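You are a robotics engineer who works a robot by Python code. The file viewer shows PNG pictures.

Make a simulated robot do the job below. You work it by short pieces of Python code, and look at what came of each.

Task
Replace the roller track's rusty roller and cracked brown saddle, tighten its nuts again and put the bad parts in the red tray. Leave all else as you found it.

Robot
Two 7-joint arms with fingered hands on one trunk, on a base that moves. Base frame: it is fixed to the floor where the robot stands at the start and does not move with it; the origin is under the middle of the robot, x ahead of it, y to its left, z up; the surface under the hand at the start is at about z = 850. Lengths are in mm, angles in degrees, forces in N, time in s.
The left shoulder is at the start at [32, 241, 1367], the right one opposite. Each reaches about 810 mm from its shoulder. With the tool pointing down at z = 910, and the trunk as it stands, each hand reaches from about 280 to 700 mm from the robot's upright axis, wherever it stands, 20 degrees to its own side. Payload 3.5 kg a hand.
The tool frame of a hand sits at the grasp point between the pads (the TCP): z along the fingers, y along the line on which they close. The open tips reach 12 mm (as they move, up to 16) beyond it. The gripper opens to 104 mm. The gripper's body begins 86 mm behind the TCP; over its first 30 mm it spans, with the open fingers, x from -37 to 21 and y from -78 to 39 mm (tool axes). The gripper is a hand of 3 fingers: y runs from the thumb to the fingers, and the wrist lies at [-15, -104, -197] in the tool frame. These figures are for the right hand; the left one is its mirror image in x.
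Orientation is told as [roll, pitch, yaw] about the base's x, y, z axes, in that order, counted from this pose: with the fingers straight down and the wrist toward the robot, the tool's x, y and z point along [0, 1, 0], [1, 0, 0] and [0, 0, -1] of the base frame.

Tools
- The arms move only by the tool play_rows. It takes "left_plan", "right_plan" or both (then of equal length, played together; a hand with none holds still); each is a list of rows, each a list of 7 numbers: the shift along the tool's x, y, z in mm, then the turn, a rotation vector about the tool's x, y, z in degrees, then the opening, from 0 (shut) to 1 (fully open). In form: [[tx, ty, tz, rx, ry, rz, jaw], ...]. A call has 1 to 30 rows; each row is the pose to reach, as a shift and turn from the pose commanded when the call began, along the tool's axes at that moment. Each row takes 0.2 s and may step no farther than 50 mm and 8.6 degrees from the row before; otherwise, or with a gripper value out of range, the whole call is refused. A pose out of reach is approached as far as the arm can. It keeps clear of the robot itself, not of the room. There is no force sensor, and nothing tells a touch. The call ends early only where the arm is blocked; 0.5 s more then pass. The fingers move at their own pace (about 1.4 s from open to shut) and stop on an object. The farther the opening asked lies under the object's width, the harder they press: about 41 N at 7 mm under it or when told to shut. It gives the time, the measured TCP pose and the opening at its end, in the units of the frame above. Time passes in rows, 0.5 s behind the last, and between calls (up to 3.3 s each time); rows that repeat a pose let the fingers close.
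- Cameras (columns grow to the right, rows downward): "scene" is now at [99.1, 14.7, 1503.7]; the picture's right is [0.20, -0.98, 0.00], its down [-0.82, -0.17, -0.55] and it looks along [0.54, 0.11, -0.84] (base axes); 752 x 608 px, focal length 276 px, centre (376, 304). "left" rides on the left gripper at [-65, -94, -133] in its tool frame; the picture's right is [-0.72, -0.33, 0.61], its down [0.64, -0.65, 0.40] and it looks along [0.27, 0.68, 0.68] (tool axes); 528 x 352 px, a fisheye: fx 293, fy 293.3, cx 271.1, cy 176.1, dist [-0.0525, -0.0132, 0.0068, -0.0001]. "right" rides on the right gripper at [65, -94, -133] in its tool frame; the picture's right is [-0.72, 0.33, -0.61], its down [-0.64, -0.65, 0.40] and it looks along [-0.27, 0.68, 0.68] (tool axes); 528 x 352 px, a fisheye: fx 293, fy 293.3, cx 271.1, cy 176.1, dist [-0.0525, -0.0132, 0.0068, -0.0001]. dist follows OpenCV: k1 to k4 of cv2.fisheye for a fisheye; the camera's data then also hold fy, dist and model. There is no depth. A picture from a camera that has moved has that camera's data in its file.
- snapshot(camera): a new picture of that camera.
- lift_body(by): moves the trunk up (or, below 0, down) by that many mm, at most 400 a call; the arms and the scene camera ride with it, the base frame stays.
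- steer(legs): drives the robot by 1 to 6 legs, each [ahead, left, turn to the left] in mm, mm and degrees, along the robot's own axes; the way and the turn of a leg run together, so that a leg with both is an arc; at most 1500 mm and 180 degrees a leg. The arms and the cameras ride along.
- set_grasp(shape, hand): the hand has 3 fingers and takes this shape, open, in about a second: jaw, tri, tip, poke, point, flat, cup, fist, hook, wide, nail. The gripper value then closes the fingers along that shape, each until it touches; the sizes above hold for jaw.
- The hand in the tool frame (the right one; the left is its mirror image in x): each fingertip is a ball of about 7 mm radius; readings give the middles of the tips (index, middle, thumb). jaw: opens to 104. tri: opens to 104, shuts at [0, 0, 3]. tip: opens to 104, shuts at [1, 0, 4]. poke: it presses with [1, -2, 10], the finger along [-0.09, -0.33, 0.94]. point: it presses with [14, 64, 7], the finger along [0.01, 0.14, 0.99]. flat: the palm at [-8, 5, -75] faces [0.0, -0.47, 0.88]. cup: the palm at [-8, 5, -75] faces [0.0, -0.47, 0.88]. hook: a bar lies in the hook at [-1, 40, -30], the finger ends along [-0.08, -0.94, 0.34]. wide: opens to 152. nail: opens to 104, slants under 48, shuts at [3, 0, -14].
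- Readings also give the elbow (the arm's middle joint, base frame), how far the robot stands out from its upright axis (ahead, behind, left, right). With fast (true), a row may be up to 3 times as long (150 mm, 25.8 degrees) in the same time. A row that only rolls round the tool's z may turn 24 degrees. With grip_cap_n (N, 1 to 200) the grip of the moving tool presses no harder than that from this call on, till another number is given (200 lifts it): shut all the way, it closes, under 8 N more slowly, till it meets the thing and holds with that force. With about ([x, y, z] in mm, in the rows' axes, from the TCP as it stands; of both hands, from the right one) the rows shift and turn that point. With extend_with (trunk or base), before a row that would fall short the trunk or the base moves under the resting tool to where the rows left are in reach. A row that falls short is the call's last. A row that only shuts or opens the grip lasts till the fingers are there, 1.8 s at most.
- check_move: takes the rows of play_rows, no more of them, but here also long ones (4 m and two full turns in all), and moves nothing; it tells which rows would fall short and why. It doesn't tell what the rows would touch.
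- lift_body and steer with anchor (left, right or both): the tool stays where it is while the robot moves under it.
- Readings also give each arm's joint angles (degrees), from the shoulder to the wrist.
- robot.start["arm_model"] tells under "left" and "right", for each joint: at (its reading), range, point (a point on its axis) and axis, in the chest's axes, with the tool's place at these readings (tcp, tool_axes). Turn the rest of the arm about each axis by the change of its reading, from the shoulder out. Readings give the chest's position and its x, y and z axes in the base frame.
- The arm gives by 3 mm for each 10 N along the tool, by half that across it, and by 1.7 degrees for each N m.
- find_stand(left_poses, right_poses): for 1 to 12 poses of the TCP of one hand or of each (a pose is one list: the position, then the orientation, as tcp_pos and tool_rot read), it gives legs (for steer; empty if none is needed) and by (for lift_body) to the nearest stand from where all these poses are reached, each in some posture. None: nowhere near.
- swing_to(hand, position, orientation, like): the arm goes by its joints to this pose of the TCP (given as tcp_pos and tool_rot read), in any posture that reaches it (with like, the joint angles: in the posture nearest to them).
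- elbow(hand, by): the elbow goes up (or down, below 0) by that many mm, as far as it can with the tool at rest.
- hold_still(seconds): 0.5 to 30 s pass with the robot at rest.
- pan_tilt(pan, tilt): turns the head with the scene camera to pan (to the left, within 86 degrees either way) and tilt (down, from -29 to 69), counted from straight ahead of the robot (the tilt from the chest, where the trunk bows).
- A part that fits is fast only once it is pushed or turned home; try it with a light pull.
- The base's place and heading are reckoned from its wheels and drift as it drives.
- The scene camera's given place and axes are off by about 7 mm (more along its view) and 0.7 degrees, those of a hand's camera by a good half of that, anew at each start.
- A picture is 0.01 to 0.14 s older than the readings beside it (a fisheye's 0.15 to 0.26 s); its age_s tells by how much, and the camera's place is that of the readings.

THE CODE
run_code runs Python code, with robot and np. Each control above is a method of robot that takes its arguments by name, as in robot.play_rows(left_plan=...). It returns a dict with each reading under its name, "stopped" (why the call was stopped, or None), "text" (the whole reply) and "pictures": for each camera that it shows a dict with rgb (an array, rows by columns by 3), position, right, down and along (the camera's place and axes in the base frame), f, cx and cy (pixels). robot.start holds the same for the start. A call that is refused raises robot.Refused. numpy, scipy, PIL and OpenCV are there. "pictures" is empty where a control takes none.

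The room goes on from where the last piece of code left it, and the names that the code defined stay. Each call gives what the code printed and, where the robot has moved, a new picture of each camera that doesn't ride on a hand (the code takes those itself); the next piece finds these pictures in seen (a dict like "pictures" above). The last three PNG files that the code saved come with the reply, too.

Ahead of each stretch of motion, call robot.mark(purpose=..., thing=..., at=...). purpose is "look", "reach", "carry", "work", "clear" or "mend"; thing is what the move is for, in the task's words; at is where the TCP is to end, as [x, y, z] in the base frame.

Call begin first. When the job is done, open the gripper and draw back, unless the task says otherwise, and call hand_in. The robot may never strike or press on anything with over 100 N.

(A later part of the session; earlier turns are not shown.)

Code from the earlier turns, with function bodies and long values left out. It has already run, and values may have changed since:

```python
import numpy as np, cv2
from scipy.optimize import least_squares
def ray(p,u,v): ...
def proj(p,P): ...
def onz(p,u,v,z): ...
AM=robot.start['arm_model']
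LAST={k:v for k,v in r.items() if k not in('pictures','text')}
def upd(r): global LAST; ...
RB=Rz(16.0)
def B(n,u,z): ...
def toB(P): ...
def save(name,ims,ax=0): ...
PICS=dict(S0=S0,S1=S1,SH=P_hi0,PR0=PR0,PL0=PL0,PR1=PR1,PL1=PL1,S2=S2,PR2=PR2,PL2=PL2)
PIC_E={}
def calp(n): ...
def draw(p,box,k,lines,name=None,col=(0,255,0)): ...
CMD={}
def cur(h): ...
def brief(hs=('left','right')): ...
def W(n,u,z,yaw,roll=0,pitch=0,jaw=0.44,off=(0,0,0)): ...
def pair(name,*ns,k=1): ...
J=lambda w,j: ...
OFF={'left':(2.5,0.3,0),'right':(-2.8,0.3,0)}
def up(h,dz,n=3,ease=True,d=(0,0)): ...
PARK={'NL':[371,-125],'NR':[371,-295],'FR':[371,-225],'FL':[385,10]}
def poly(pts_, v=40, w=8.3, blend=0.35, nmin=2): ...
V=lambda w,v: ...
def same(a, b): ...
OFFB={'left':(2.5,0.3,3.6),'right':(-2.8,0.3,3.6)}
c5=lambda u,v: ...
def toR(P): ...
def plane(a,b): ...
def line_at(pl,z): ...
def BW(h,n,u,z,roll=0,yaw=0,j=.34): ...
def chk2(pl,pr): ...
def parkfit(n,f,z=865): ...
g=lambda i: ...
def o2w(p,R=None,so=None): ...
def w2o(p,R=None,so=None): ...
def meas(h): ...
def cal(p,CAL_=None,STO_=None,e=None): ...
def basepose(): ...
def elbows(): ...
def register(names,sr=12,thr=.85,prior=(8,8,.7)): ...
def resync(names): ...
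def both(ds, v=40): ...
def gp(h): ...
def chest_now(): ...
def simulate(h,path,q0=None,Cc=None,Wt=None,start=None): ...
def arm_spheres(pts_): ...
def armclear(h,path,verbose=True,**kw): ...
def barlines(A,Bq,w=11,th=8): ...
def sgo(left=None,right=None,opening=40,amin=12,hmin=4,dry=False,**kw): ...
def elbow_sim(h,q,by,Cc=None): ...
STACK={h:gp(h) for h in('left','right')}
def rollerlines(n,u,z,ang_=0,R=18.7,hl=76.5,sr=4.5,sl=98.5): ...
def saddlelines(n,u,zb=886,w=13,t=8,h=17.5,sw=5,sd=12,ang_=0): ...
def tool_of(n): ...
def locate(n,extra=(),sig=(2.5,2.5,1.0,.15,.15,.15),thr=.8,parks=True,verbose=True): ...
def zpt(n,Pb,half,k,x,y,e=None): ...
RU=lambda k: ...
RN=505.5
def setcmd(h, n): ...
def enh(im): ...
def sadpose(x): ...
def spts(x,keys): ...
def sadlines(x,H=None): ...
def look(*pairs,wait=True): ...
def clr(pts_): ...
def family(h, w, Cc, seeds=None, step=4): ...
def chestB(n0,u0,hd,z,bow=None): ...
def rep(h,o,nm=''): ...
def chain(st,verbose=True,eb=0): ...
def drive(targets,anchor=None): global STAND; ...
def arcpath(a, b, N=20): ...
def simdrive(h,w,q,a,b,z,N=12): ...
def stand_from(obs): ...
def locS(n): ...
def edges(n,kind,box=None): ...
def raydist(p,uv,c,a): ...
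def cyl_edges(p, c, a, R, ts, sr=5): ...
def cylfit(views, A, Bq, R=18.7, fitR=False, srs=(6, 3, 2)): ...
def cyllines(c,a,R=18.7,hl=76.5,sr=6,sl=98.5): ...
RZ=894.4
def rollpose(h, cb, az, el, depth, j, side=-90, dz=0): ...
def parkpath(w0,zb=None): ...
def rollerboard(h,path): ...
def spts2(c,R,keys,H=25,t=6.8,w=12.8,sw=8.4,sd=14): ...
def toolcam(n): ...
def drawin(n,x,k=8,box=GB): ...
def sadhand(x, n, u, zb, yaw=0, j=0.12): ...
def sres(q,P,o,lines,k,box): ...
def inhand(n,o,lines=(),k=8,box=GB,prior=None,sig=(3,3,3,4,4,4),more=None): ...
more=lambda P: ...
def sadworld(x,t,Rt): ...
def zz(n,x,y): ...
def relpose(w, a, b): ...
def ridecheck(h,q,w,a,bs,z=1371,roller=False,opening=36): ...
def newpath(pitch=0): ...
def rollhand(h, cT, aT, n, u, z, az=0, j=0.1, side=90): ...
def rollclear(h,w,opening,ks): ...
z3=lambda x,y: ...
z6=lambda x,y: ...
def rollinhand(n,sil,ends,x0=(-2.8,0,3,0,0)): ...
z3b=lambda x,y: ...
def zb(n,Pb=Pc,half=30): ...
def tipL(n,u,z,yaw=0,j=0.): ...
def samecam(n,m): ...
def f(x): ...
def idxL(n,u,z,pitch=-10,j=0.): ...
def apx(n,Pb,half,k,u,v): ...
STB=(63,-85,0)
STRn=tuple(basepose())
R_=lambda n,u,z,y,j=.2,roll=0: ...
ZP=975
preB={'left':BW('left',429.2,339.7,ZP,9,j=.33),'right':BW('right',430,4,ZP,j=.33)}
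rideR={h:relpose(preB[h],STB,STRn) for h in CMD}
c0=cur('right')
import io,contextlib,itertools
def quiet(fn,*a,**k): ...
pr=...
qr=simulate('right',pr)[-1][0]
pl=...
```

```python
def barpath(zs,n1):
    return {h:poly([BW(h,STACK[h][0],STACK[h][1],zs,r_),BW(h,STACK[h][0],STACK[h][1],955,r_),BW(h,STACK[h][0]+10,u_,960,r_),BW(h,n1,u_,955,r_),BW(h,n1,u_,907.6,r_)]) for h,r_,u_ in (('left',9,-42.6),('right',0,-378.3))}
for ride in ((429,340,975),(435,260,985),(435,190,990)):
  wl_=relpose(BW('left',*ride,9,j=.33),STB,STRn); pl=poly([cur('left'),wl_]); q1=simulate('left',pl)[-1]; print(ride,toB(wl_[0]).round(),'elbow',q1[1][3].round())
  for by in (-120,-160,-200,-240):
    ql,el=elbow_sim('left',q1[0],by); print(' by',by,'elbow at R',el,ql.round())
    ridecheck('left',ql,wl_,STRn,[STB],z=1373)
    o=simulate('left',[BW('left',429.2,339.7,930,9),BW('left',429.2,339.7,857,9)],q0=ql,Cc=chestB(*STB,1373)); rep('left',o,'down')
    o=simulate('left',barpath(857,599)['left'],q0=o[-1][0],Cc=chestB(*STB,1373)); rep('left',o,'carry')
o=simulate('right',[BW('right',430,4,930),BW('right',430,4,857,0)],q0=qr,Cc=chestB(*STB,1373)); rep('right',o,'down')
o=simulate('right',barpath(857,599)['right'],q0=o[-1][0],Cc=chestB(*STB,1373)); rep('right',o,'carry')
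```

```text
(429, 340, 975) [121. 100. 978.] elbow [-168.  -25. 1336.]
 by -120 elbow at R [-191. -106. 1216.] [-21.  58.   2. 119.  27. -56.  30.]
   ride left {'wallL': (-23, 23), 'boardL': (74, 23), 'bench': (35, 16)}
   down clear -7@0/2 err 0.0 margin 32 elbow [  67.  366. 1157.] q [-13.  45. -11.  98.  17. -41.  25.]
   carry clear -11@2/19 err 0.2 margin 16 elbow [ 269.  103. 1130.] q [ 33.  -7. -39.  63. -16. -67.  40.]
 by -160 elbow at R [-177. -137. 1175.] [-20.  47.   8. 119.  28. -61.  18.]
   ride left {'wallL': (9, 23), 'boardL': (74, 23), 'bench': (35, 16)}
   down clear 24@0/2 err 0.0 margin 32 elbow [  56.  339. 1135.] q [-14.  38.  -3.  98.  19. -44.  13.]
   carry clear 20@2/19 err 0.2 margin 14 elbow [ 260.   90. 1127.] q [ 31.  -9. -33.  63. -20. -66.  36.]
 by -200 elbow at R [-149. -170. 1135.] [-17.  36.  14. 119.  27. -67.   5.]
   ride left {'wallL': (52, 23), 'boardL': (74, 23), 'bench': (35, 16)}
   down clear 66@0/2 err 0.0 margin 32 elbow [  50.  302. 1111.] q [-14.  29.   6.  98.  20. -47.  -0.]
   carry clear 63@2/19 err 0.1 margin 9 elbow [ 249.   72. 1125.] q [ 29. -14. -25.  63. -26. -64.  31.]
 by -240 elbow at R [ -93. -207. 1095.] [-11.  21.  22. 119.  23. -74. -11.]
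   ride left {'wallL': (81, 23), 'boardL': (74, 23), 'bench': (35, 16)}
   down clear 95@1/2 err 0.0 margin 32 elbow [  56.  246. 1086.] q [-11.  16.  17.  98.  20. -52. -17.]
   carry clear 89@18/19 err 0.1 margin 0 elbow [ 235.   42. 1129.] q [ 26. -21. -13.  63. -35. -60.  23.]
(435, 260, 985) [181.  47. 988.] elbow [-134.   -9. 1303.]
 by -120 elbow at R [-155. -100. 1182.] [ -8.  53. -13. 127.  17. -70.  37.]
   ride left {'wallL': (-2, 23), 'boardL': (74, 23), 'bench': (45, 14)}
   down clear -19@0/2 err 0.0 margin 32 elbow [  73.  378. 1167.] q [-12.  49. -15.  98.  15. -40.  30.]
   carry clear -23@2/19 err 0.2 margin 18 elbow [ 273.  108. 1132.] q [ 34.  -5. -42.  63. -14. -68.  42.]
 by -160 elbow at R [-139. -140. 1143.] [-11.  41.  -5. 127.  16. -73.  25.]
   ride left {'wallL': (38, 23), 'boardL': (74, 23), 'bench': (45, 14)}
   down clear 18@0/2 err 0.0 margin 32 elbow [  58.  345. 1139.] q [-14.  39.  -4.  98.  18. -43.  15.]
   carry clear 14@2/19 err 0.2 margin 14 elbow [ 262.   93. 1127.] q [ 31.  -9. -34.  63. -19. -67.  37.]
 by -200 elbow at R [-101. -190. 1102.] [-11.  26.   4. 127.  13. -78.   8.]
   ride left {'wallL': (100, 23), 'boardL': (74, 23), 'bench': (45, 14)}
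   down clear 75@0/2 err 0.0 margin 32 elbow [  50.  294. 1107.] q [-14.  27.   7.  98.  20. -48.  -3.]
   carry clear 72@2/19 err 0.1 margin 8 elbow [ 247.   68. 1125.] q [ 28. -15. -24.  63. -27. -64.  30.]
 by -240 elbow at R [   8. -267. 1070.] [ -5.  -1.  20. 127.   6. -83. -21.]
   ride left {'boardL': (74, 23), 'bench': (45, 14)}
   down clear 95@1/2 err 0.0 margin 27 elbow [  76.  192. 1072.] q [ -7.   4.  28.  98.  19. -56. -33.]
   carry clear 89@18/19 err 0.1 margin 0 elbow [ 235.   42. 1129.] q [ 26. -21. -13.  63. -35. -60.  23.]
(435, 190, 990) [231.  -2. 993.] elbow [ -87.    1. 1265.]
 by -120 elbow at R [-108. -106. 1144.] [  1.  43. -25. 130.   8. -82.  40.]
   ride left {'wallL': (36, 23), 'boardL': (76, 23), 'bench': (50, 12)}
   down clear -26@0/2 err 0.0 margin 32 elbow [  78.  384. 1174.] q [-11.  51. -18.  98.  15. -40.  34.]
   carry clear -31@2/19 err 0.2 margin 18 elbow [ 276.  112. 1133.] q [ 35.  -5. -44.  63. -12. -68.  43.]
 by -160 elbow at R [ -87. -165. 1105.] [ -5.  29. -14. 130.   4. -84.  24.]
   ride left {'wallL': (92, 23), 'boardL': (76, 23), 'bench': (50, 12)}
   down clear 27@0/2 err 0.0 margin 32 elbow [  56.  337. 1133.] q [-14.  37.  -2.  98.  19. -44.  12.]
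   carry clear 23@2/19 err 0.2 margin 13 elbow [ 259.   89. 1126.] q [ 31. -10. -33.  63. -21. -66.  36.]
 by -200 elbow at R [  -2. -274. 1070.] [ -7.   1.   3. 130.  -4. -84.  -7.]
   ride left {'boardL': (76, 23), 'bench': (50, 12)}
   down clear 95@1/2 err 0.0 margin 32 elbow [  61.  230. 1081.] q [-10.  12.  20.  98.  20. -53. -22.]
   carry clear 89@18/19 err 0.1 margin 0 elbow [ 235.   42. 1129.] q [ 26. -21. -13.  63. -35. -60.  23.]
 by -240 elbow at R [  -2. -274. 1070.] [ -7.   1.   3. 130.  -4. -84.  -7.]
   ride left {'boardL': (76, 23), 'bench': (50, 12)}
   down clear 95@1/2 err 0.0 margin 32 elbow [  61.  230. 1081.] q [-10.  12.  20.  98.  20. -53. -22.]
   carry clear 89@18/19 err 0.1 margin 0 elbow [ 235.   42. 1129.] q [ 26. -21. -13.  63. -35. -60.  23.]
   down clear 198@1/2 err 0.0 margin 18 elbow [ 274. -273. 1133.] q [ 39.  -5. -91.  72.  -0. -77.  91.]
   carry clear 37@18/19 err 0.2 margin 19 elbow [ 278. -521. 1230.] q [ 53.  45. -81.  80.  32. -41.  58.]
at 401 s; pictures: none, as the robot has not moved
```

```python
rideR['left']=relpose(BW('left',435,260,985,9,j=.33),STB,STRn)
pl=poly([cur('left'),rideR['left']]); pl=[cur('left')]*(len(pr)-len(pl))+pl
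robot.mark(purpose='clear',thing='new roller',at=pr[-1][0].tolist())
sgo(left=pl,right=pr)
look(('right','PR86'),('scene','S86'))
locate('PR86')
print(LAST['left_joint angles'],LAST['right_joint angles'])
LL=[]
for k in range(5):
    LL+=saddlelines(412.3,RU(k),885.2,12.6,7,16.3,8.4,14)+saddlelines(599,RU(k),885.2,12.6,7,16.3,8.4,14)+[(x,(255,0,0)) for x in cyllines(B(RN,RU(k),RZ),B(1,0,0),R=19.08,hl=75.5,sl=98)[:4]]
TRACKL=LL
draw(calp('PR86'),(0,0,528,352),3,LL,'a.png'); pair('b.png','PR86',k=3)
```

```text
arm left {} ik err 0.2 end elbow [-134.   -9. 1303.] q [ 46.  76. -83. 127.  16. -60.  73.]
  hand left rows 13 board 0 (129.2, [12.0, 40.0, -18.0]) wall 361
 arm right {'boardR': (19, 0)} ik err 0.1 end elbow [ 604. -526. 1221.] q [ 58.  29. -81. 118.  29. -75.  57.]
  hand right rows 13 board 0 (25.2, [-13.0, 45.0, -42.0]) wall 360
  hands apart 65.0
t 404.1
  left B [180.2  49.2 988.8] rot [ 8.9 -0.2 44.5] err [-1.1  1.9  0.6] [ 0.07 -0.21 -0.3 ] w 35.8 tips [[-5.4, 23.7, 3.6], [11.8, 24.0, 4.4], [-0.1, -25.0, 3.3]]
  right B [ 457.3 -192.3 1040.9] rot [-0.1 -0.4 74.6] err [-1.3 -1.1  2.3] [ 0.36 -0.2  -0.2 ] w 33.3 tips [[5.5, 23.8, 3.9], [-10.4, 24.2, 4.2], [-0.3, -25.4, 2.6]]
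{'left': [-135.0, -11.0, 1304.0], 'right': [604.0, -525.0, 1223.0]}
PR86 {'bL': 0.3, 'lb01': 0.1, 'lb12': 0.1, 'pFL': 0.1, 'pNR': 0.1, 'pNL': 0.1} 
   true tool - reading [ 0.8  1.2 -0.5]  true - CMD [-0.6  0.3  1.4] [ 0.22 -0.12 -0.22] ball [ 460.8 -191.3 1036.4]
[45.9, 75.9, -81.5, 126.8, 16.8, -59.4, 71.7] [58.2, 28.7, -81.1, 117.9, 29.3, -75.3, 57.7]
at 405 s; pictures: scene, a.png, b.png
```

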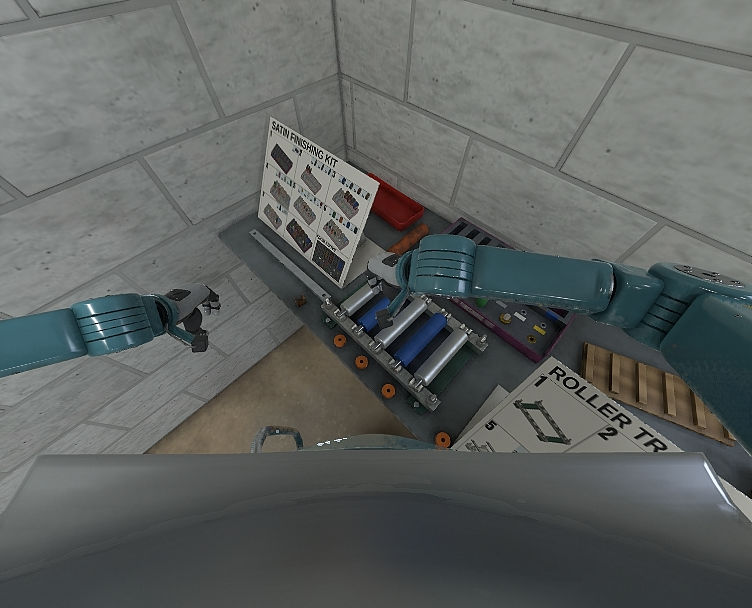

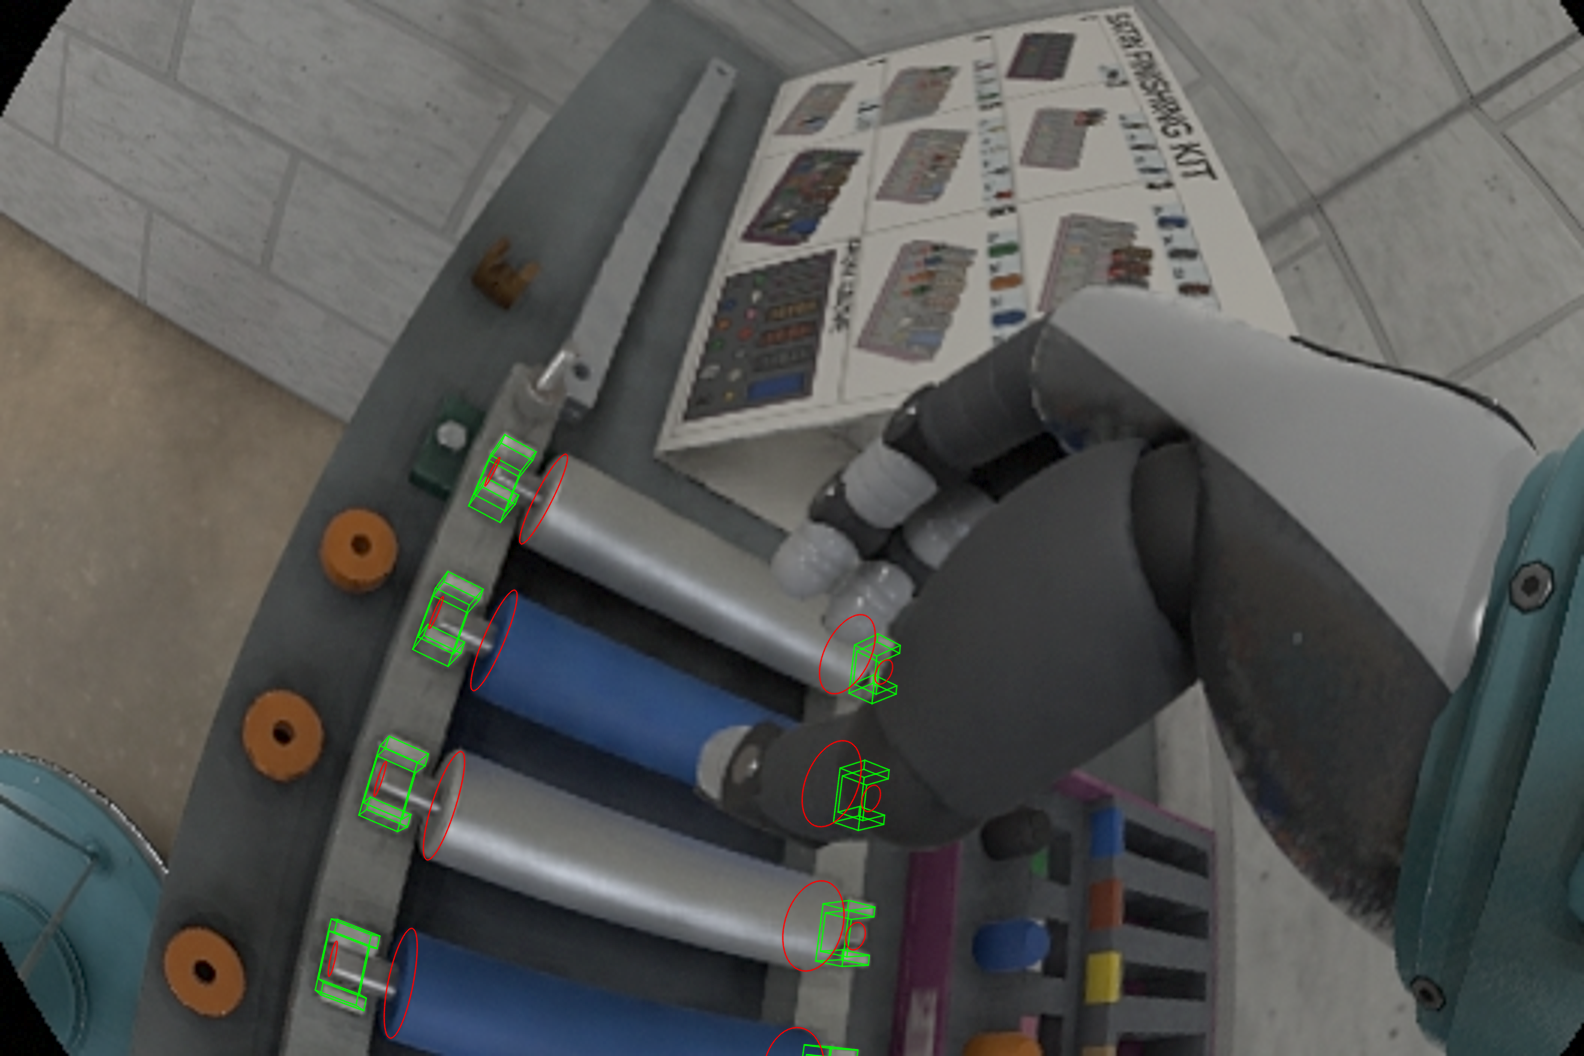

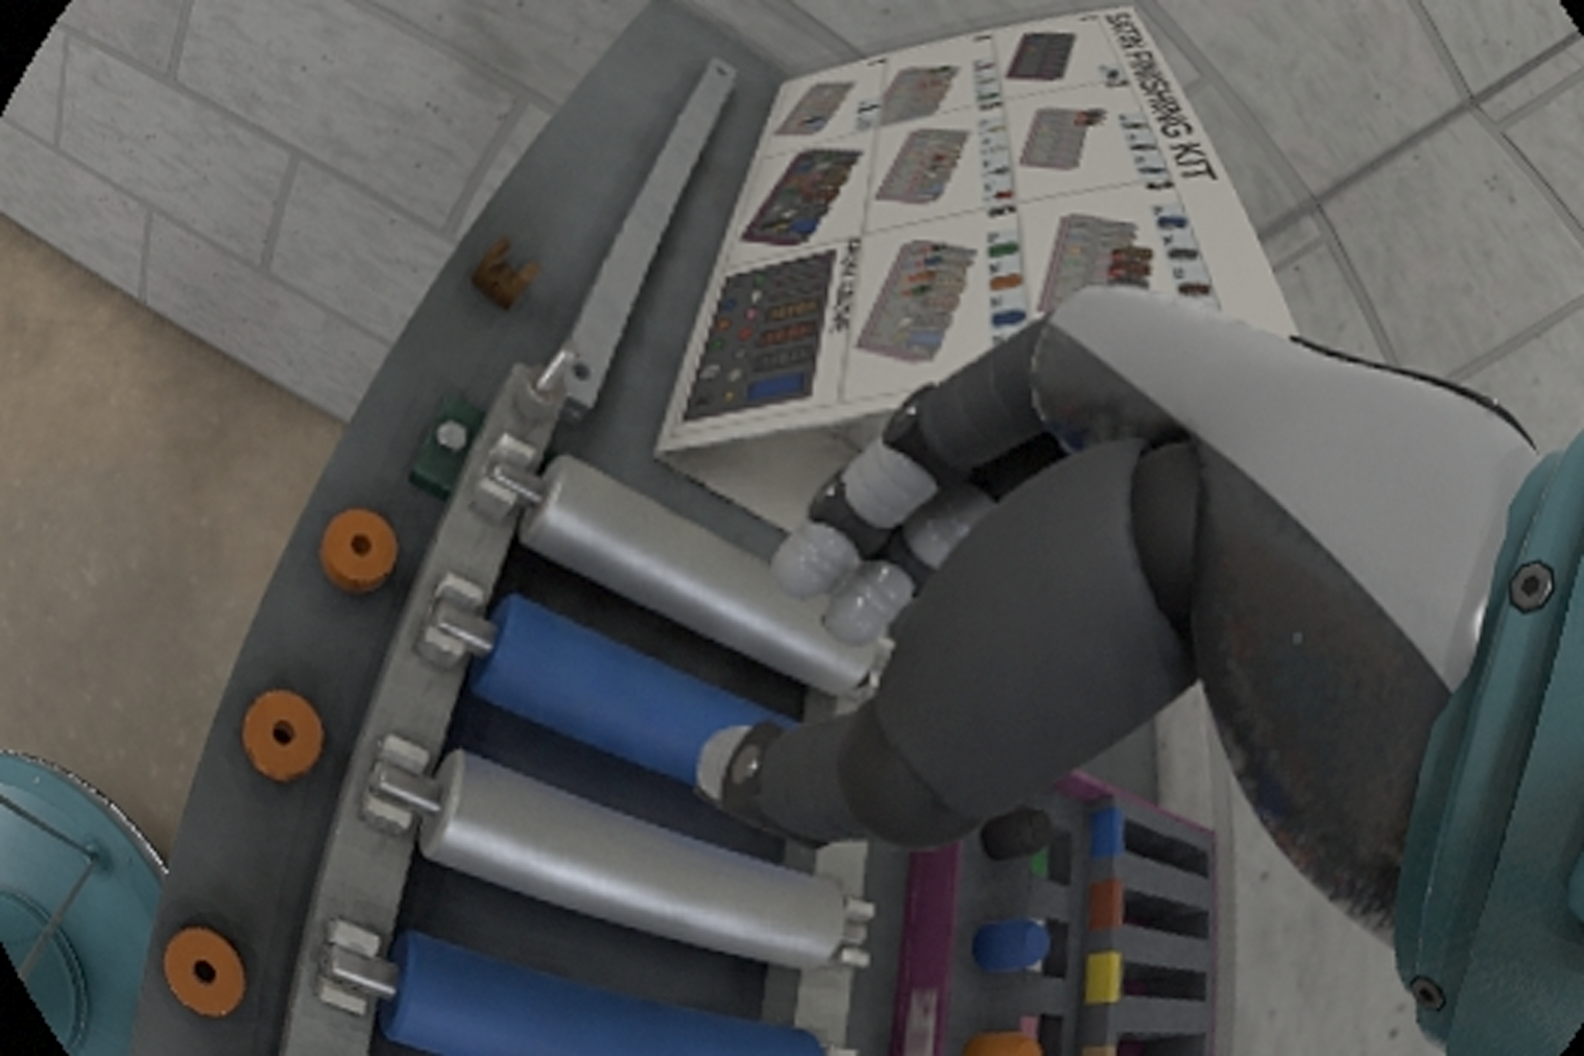

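```python
robot.mark(purpose='reach',thing='keeper bars',at=BW('left',429.2,339.7,863.4,9)[0].tolist())
r=upd(robot.elbow(hand='left',by=-192)); print(r['stopped'],elbows(),LAST['left_joint angles'],LAST['chest position']); brief(['left'])
ml=ridecheck('left',np.array(LAST['left_joint angles']),cur('left'),STRn,[STB],z=LAST['chest position'][2])
mr=ridecheck('right',np.array(LAST['right_joint angles']),cur('right'),STRn,[STB],z=LAST['chest position'][2])
o=simulate('left',[BW('left',429.2,339.7,930,9),BW('left',429.2,339.7,857,9)],Cc=chestB(*STB,1373)); rep('left',o,'down'); md=min(clr(x[1]) for x in o)
print([np.round(s_).tolist() for s_ in arcpath(STRn,STB,6)])
if min(ml,mr)>25 and md>35:
    drive([STB])
    look(('right','PR87'),('left','PL87'),('scene','S87'))
    pair('a.png','PL87','PR87',k=1.8)
```

```text
None {'left': [-121.0, -170.0, 1118.0], 'right': [606.0, -526.0, 1222.0]} [-10.6, 32.1, 1.3, 126.7, 15.4, -75.9, 14.5] [294.7, -386.7, 1371.7]
  left B [180.5  48.3 988.7] rot [ 8.8  0.  44.4] err [-0.8  1.   0.5] [-0.14 -0.14 -0.4 ] w 36.0 tips [[-5.4, 23.7, 3.6], [11.8, 24.0, 4.4], [-0.1, -25.0, 3.3]]
   ride left {'wallL': (73, 23), 'boardL': (74, 23), 'bench': (45, 14)}
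   ride right {'boardL': (110, 23), 'boardR': (38, 6), 'bench': (97, 23)}
   down clear 52@0/2 err 0.0 margin 32 elbow [  51.  315. 1118.] q [-14.  32.   3.  98.  20. -46.   4.]
[[123.0, -402.0, 37.0], [94.0, -343.0, 30.0], [74.0, -281.0, 22.0], [62.0, -216.0, 15.0], [58.0, -150.0, 7.0], [63.0, -85.0, 0.0]]
legs [[54.9, 390.4, -44.8]] stopped None base (np.float64(67.6), np.float64(-78.1), np.float64(0.51)) t 409.6 {'left': [63.0, 321.0, 1117.0], 'right': [337.0, -436.0, 1222.0]}
  left B [430.4 267.8 990. ] rot [ 8.9 -0.1  0.5] err [0. 0. 0.] [0. 0. 0.] w 36.0 tips [[-5.4, 23.7, 3.6], [11.8, 24.0, 4.4], [-0.1, -25.0, 3.3]]
  right B [ 462.1  -96.1 1040.7] rot [-0.1 -0.3 30.7] err [0. 0. 0.] [0. 0. 0.] w 34.3 tips [[5.5, 23.8, 3.9], [-10.4, 24.2, 4.2], [-0.3, -25.4, 2.6]]
at 410 s; pictures: scene, a.png
```

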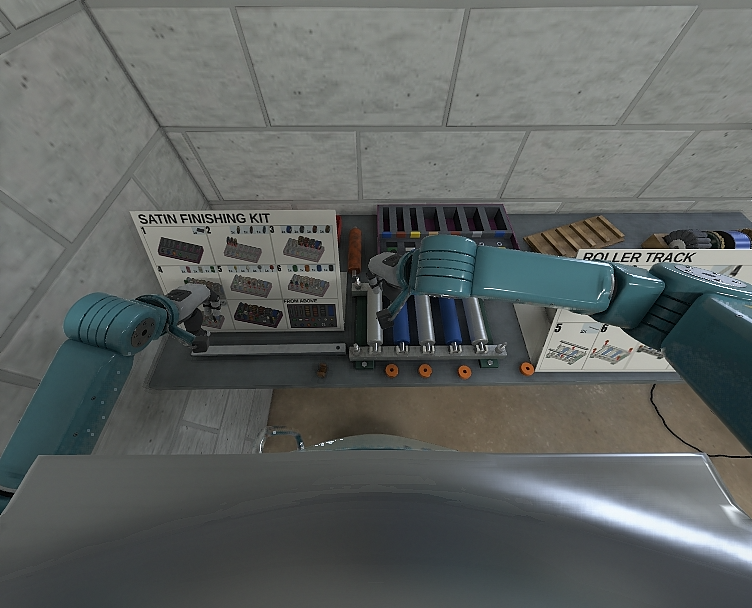

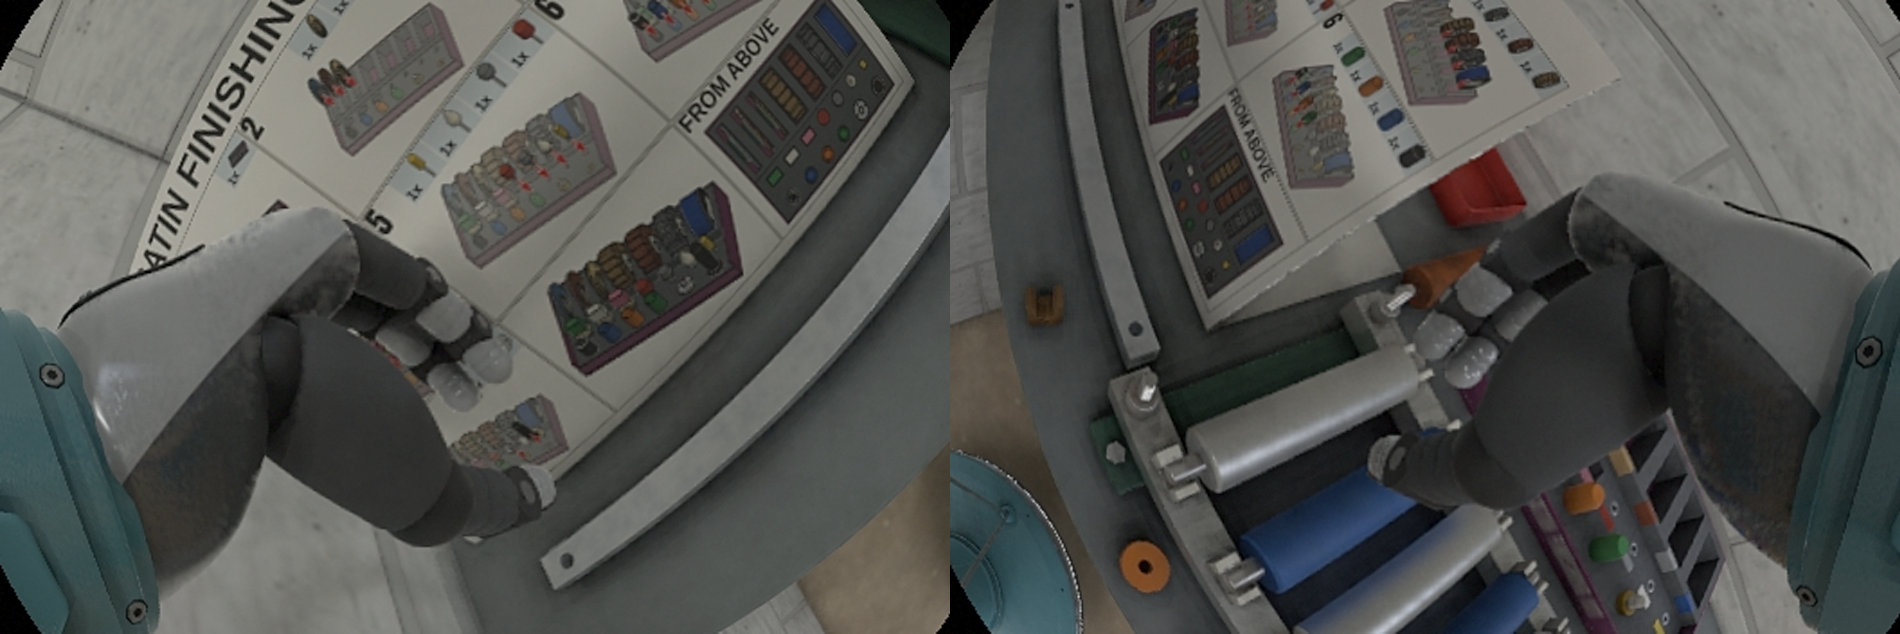

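```python
stand_from([('PR87',(*PARK['NL'],865),(108.1,314.8)),('PR87',(598.8,-42.1,926.5),(254.5,161.5)),('S87',(*PARK['NL'],865),(391.5,369.5)),('S87',(*PARK['FL'],865),(425,370)),('S87',(*PARK['NR'],865),(464.5,371.5)),('S87',(*PARK['FR'],865),(528,368))])
register(['PR87','S87'])
locate('PR87')
for n_,uv in (('PR87',(102.6,182.0)),('PL87',(314.7,311.6))): print(n_,toB(onz(calp(n_),*uv,867.5)).round(1))
print(toB(onz(calp('PR87'),66.2,3.3,867.5)))
print(basepose(),elbows())
BL=barlines((429.2,341,867.5),(430,4,867.5))
save('a.png',[draw(calp('PL87'),(0,0,528,352),2,BL)[:, :950],draw(calp('PR87'),(0,0,528,352),2,BL+TRACKL)[:, :950]],1)
pair('b.png','PL46','PR46',k=1.8)
```

```text
stand [-16.24   6.34   1.21] -> [-11.71  -4.24  -0.17] res 0.79
base (np.float64(70.4), np.float64(-79.4), np.float64(-0.87))
stand 7 [-11.71  -4.24  -0.17] -> [-12.45  -4.87  -0.04] sd [0.52 0.56 0.07] {'PR87': 4, 'S87': 6} med res 0.14 base (np.float64(69.3), np.float64(-80.7), np.float64(-0.74))
PR87 {'kw': 0.1, 'bL': 0.2, 'lb01': 0.2, 'lb02': 0.2, 'pNL': 0.2} 
   true tool - reading [ 0.2  0.  -0. ]  true - CMD [ 1.3  2.3 -0.6] [-0.02  0.1  -0.01] ball [ 466.2 -107.8 1036.5]
PR87 [430.4   4.9 867.5]
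PL87 [426.9 341.3 867.5]
[427.69603044 338.89168496 867.5       ]
(np.float64(69.3), np.float64(-80.7), np.float64(-0.74)) {'left': [75.0, 320.0, 1118.0], 'right': [329.0, -446.0, 1223.0]}
at 410 s; pictures: a.png, b.png
```

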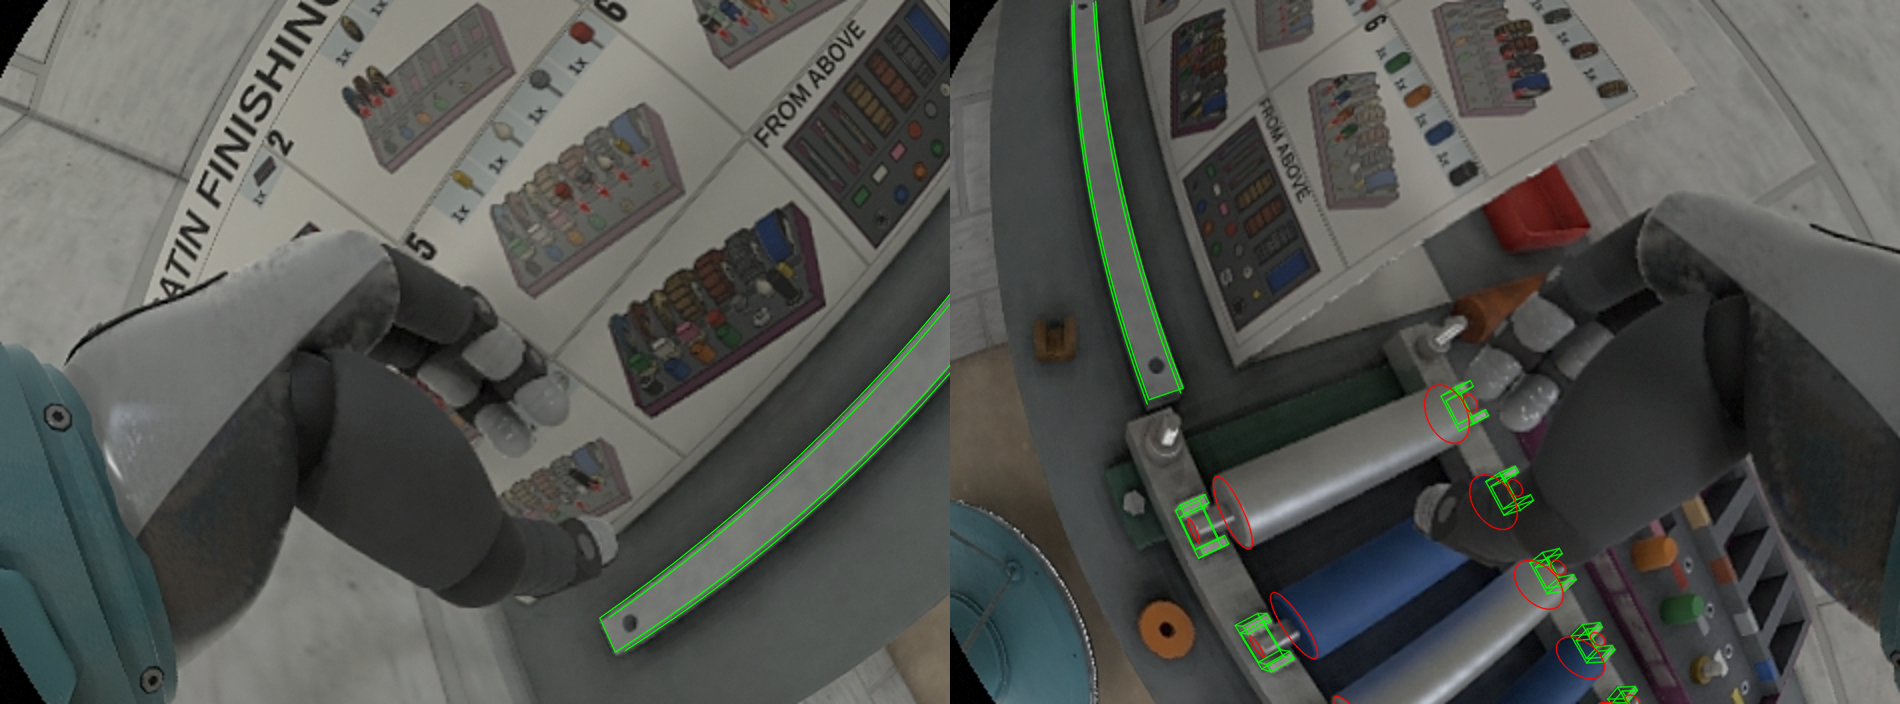

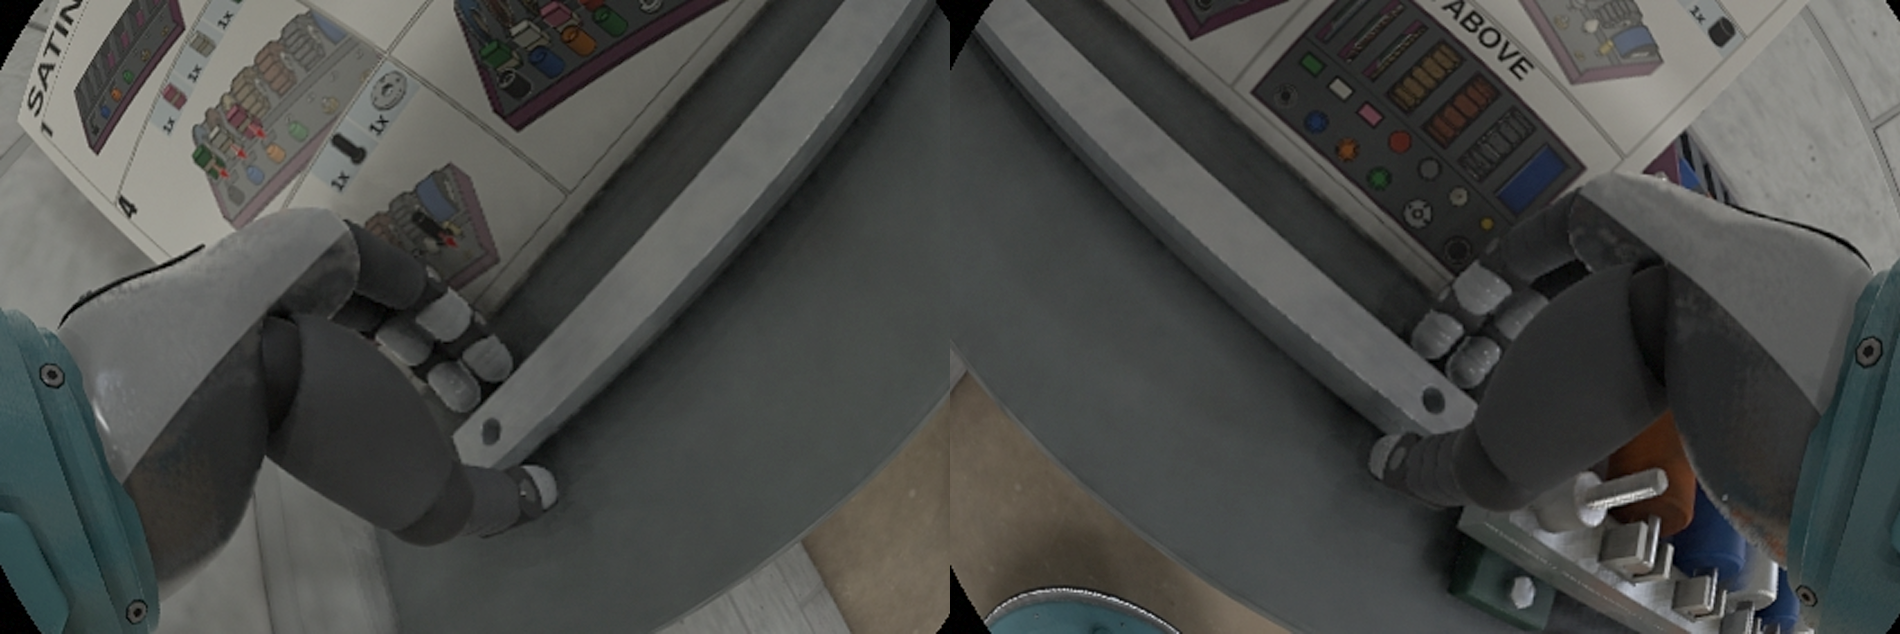

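```python
def darkc(n,u,v,r=7):
    im=PICS[n]['rgb'].astype(float).mean(2); 
    for it in range(5):
        Y,X=np.mgrid[:im.shape[0],:im.shape[1]]; rr=np.hypot(X-u,Y-v); bg=np.median(im[(rr>r)&(rr<r+2)]); w=np.clip(.85*bg-im,0,.25*bg)*(rr<r); u,v=(w*X).sum()/w.sum(),(w*Y).sum()/w.sum()
    return np.array([u,v])
for n_,uv in (('PL46',(272.6,239.2)),('PR46',(268.1,222)),('PL87',(314.7,311.6)),('PR87',(102.6,182))):
    uv=darkc(n_,*uv,r=7 if '46' in n_ else 5); t_,Rt_=tool_of(n_); Hh=onz(calp(n_),*uv,867.5); print(n_,uv.round(1),toB(Hh).round(1),'ball',toB(t_+Rt_@OFFB[PICS[n_]['cam']]).round(1))
setcmd('right','PR87')
pl=poly([cur('left'),BW('left',427.5,335,930,9,j=.33),BW('left',427.5,339.5,886,9,j=.33)])
pr=poly([cur('right'),BW('right',432,-5,965,0,4,j=.33),BW('right',430,4,925,0,j=.33),BW('right',430,4,886,0,j=.33)])
pl,pr=same(pl,pr)
robot.mark(purpose='reach',thing='far keeper bar',at=BW('right',430,4,863.6)[0].tolist())
sgo(left=pl,right=pr,opening=34)
look(('right','PR88'),('left','PL88'))
pair('a.png','PL88','PR88',k=1.8)
```

```text
PL46 [272.6 239.3] [426.4 339.9 867.5] ball [427.8 340.7 862.4]
PR46 [268.1 222.2] [429.9   3.  867.5] ball [430.4   3.1 863.1]
PL87 [314.6 311.1] [427.5 341.  867.5] ball [439.8 262.5 985.9]
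PR87 [102.7 182.5] [430.3   4.4 867.5] ball [ 466.2 -107.8 1036.5]
 arm left {'wallL': (54, 3), 'bench': (119, 6)} ik err 0.2 end elbow [  46.  328. 1127.] q [-17.  34.   5. 106.  20. -51.   7.]
  hand left rows 7 board 6 (31.9, [-7.0, 36.0, -18.0]) wall 82
 arm right {'bench': (119, 6)} ik err 0.0 end elbow [ 285. -280. 1139.] q [ 41.  -3. -91.  80.   2. -82.  90.]
  hand right rows 7 board 6 (30.6, [7.0, 36.0, -18.0]) wall 364
  hands apart 141.0
t 411.9
  left B [428.2 338.3 887.3] rot [ 9.   0.  -0.3] err [ 1.   1.9 -1.9] [ 0.   -0.   -0.34] w 36.0 tips [[-6.3, 25.0, 3.9], [11.8, 24.0, 4.4], [-0.1, -25.0, 3.3]]
  right B [428.9   4.9 889.1] rot [-0.2  0.1 -0.1] err [-0.8 -1.9 -0.5] [-0.2   0.1  -0.14] w 34.5 tips [[5.5, 23.8, 3.9], [-10.4, 24.2, 4.2], [-0.3, -25.4, 2.6]]
{'left': [46.0, 328.0, 1128.0], 'right': [283.0, -282.0, 1140.0]}
at 412 s; pictures: scene, a.png
```

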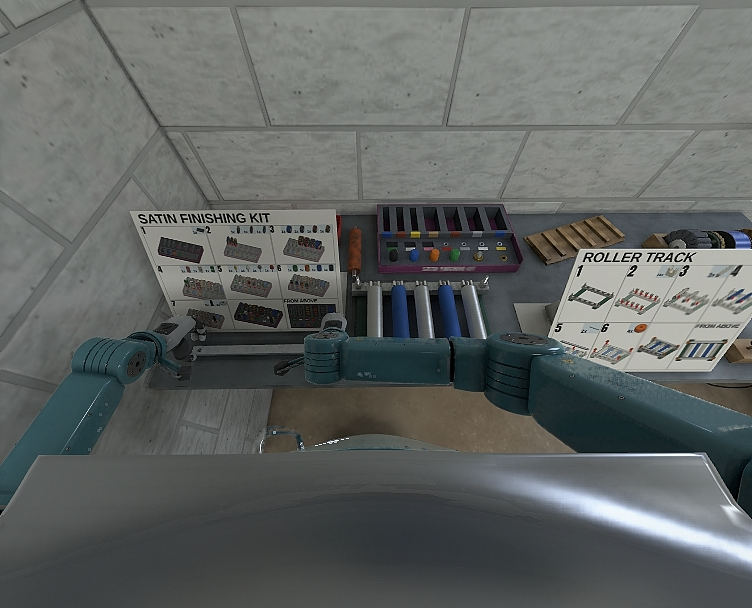

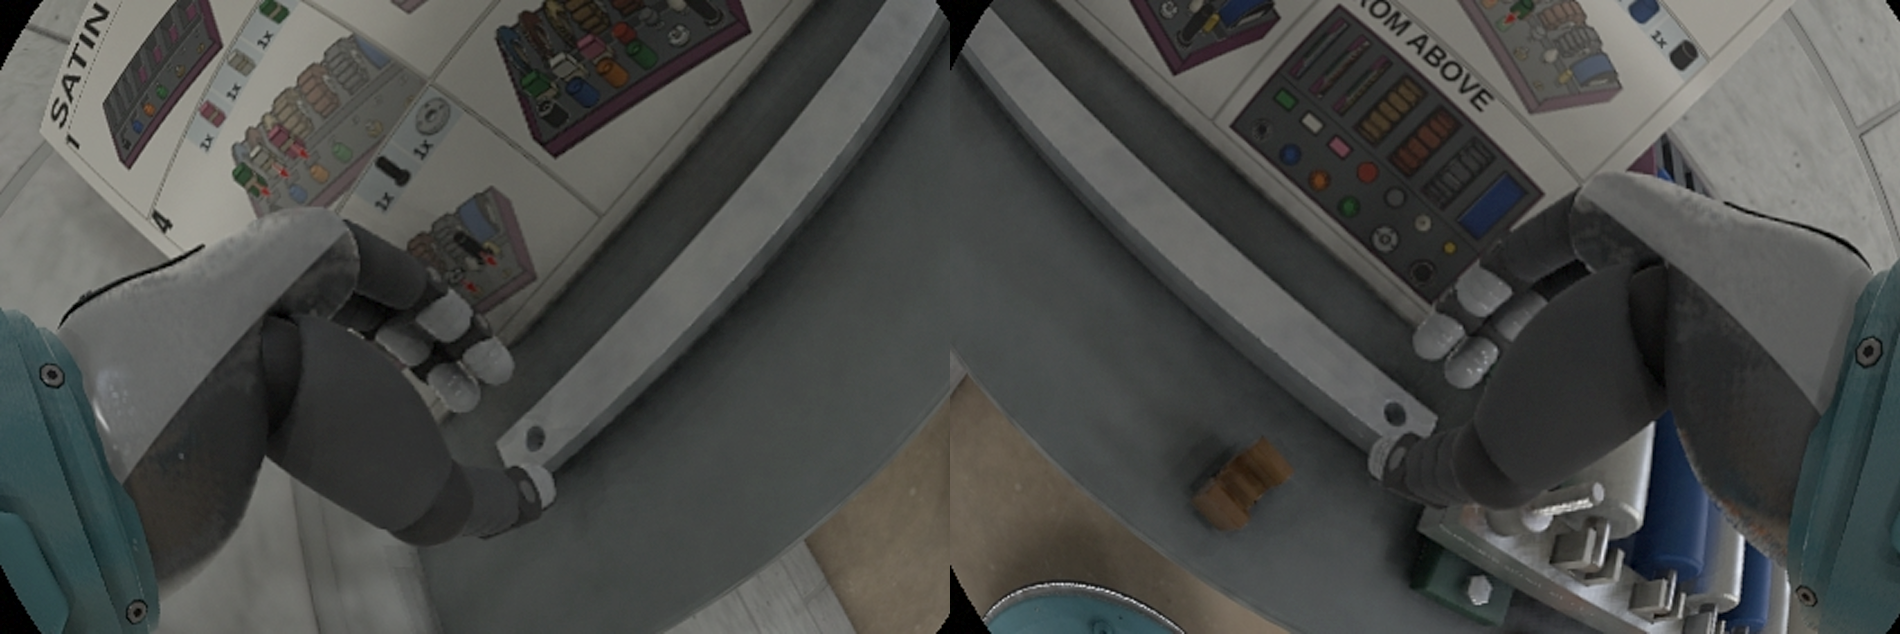

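```python
def onboard(p,u,v):
    d=ray(p,u,v); nb=RB@np.array([263,0,-150.]); nb/=np.linalg.norm(nb); o=B(484,0,852); return p['position']+d*((o-p['position'])@nb)/(d@nb)
def relto(nref,n,hole_ref,hole):
    A=cv2.cvtColor(PICS[nref]['rgb'],cv2.COLOR_RGB2GRAY); Bm=cv2.cvtColor(PICS[n]['rgb'],cv2.COLOR_RGB2GRAY); pa_=calp(nref); pb_=cal(PICS[n])
    pts=cv2.goodFeaturesToTrack(A,300,.03,5).reshape(-1,2); X=np.array([onboard(pa_,*q) for q in pts]); Xb=X@RB
    h=PICS[n]['cam']; keep=(Xb[:,2]>865)&(Xb[:,2]<1060)&(Xb[:,1]>5)&(Xb[:,1]<380)&(pts[:,1]<(105 if h=='left' else 130))&((pts[:,0]<400) if h=='left' else (pts[:,0]>120)&((pts[:,0]<320)|(pts[:,1]<85)))
    pts,X=pts[keep],X[keep]; g=proj(pb_,X).astype(np.float32)
    q,st,_=cv2.calcOpticalFlowPyrLK(A,Bm,pts.astype(np.float32),g.copy(),winSize=(11,11),maxLevel=1,flags=cv2.OPTFLOW_USE_INITIAL_FLOW); ok=(st.ravel()==1)&(np.linalg.norm(q-g,axis=1)<8)
    X=np.r_[X[ok],np.repeat([onz(pa_,*hole_ref[0],hole_ref[1])],8,0)]; q=np.r_[q[ok],np.repeat([hole],8,0)]
    s_=least_squares(lambda e:np.r_[((proj(cal(PICS[n],e=e),X)-q)/.4).ravel(),e/np.array([5,5,5,.25,.25,.25])],np.zeros(6),loss='soft_l1'); PIC_E[n]=s_.x
    t_,Rt_=tool_of(n); t1,R1=tool_of(nref); d=toB(t1+R1@OFFB[h]-t_-Rt_@OFFB[h]); print(n,ok.sum(),'med res',np.median(np.abs(s_.fun*.4)).round(2),'e',s_.x.round(2),'to ref',d.round(1)); return d
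dL=relto('PL46','PL88',((272.6,239.3),867.5),darkc('PL88',297.5,243.2,6)); dR=relto('PR46','PR88',((268.1,222.2),867.5),darkc('PR88',247,229.5,6))
print(gp('left'),gp('right'))
```

```text
PL88 78 med res 0.1 e [ 0.64  0.9  -0.63  0.01 -0.06 -0.14] to ref [  0.4  -0.8 -22.1]
PR88 39 med res 0.08 e [ 0.15 -0.71 -0.87 -0.13  0.04  0.06] to ref [  1.6   0.7 -23.4]
[427.5 339.5 886. ] [430.   4. 886.]
at 412 s; pictures: none, as the robot has not moved
```

```python
pl=up('left',dL[2]+.5,3,d=(dL[0]-.7,dL[1])); pr=up('right',dR[2]+.5,3,d=(dR[0]-.3,dR[1]))
sgo(left=pl+[pl[-1],J(pl[-1],.1)],right=pr+[pr[-1],J(pr[-1],.1)],opening=34,grip_cap_n=25)
look(('right','PR89'),('left','PL89'),wait=False)
pair('a.png','PL89','PR89',k=1.8)
if 15<LAST['left_width']<25 and 15<LAST['right_width']<25:
    robot.mark(purpose='carry',thing='far keeper bar',at=BW('right',599.2,-378.3,907.6)[0].tolist())
    sgo(left=up('left',22,3),right=up('right',22,3),opening=24)
    look(('right','PR90'),('left','PL90'))
    pair('b.png','PL90','PR90',k=1.8)
pair('c.png','PL43','PR43',k=1.8)
```

```text
arm left {'wallL': (64, 0), 'bench': (98, 4)} ik err 0.1 end elbow [  48.  320. 1120.] q [-16.  32.   4. 102.  19. -47.   6.]
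  hand left rows 5 board 2 (21.4, [-7.0, 36.0, -18.0]) wall 82
 arm right {'bench': (96, 2)} ik err 0.1 end elbow [ 279. -275. 1134.] q [ 40.  -4. -91.  75.   1. -78.  91.]
  hand right rows 5 board 2 (18.1, [-12.0, 36.0, -18.0]) wall 364
  hands apart 140.0
t 414.4
  left B [427.2 336.7 867.4] rot [ 8.9 -0.2 -0.2] err [ 0.3  1.1 -0.2] [-0.1  -0.2  -0.24] w 20.2 tips [[-5.8, 17.4, 3.8], [10.3, 16.9, 3.5], [0.1, -15.5, 2.4]]
  right B [430.    7.2 867. ] rot [-0.1  0.1 -0. ] err [-1.  -0.2  0.3] [-0.1   0.1  -0.04] w 19.9 tips [[4.9, 15.2, 3.5], [-10.6, 16.7, 2.4], [0.3, -15.3, 2.3]]
{'left': [50.0, 320.0, 1122.0], 'right': [278.0, -274.0, 1134.0]}
 arm left {'wallL': (62, 2), 'bench': (105, 0)} ik err 0.1 end elbow [  45.  327. 1125.] q [-17.  34.   5. 106.  21. -51.   7.]
  hand left rows 3 board 0 (29.4, [-7.0, 32.0, -18.0]) wall 82
 arm right {'bench': (104, 0)} ik err 0.1 end elbow [ 284. -280. 1136.] q [ 41.  -3. -90.  79.   2. -82.  89.]
  hand right rows 3 board 0 (26.0, [7.0, 32.0, -18.0]) wall 364
  hands apart 140.0
t 415.6
  left B [425.6 336.9 889.3] rot [ 8.9  0.  -0.2] err [-1.3  1.2 -0.3] [-0.1   0.   -0.24] w 18.1 tips [[-5.3, 15.5, 4.0], [10.3, 16.9, 3.5], [-0.5, -15.2, 2.3]]
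  right B [431.2   6.8 890.3] rot [-0.1  0.1 -0.1] err [ 0.2 -0.7  1.6] [-0.1   0.1  -0.14] w 18.3 tips [[6.4, 16.0, 2.6], [-10.3, 16.1, 3.5], [0.3, -15.3, 2.3]]
{'left': [43.0, 329.0, 1126.0], 'right': [282.0, -279.0, 1137.0]}
at 416 s; pictures: scene, a.png, b.png, c.png
```

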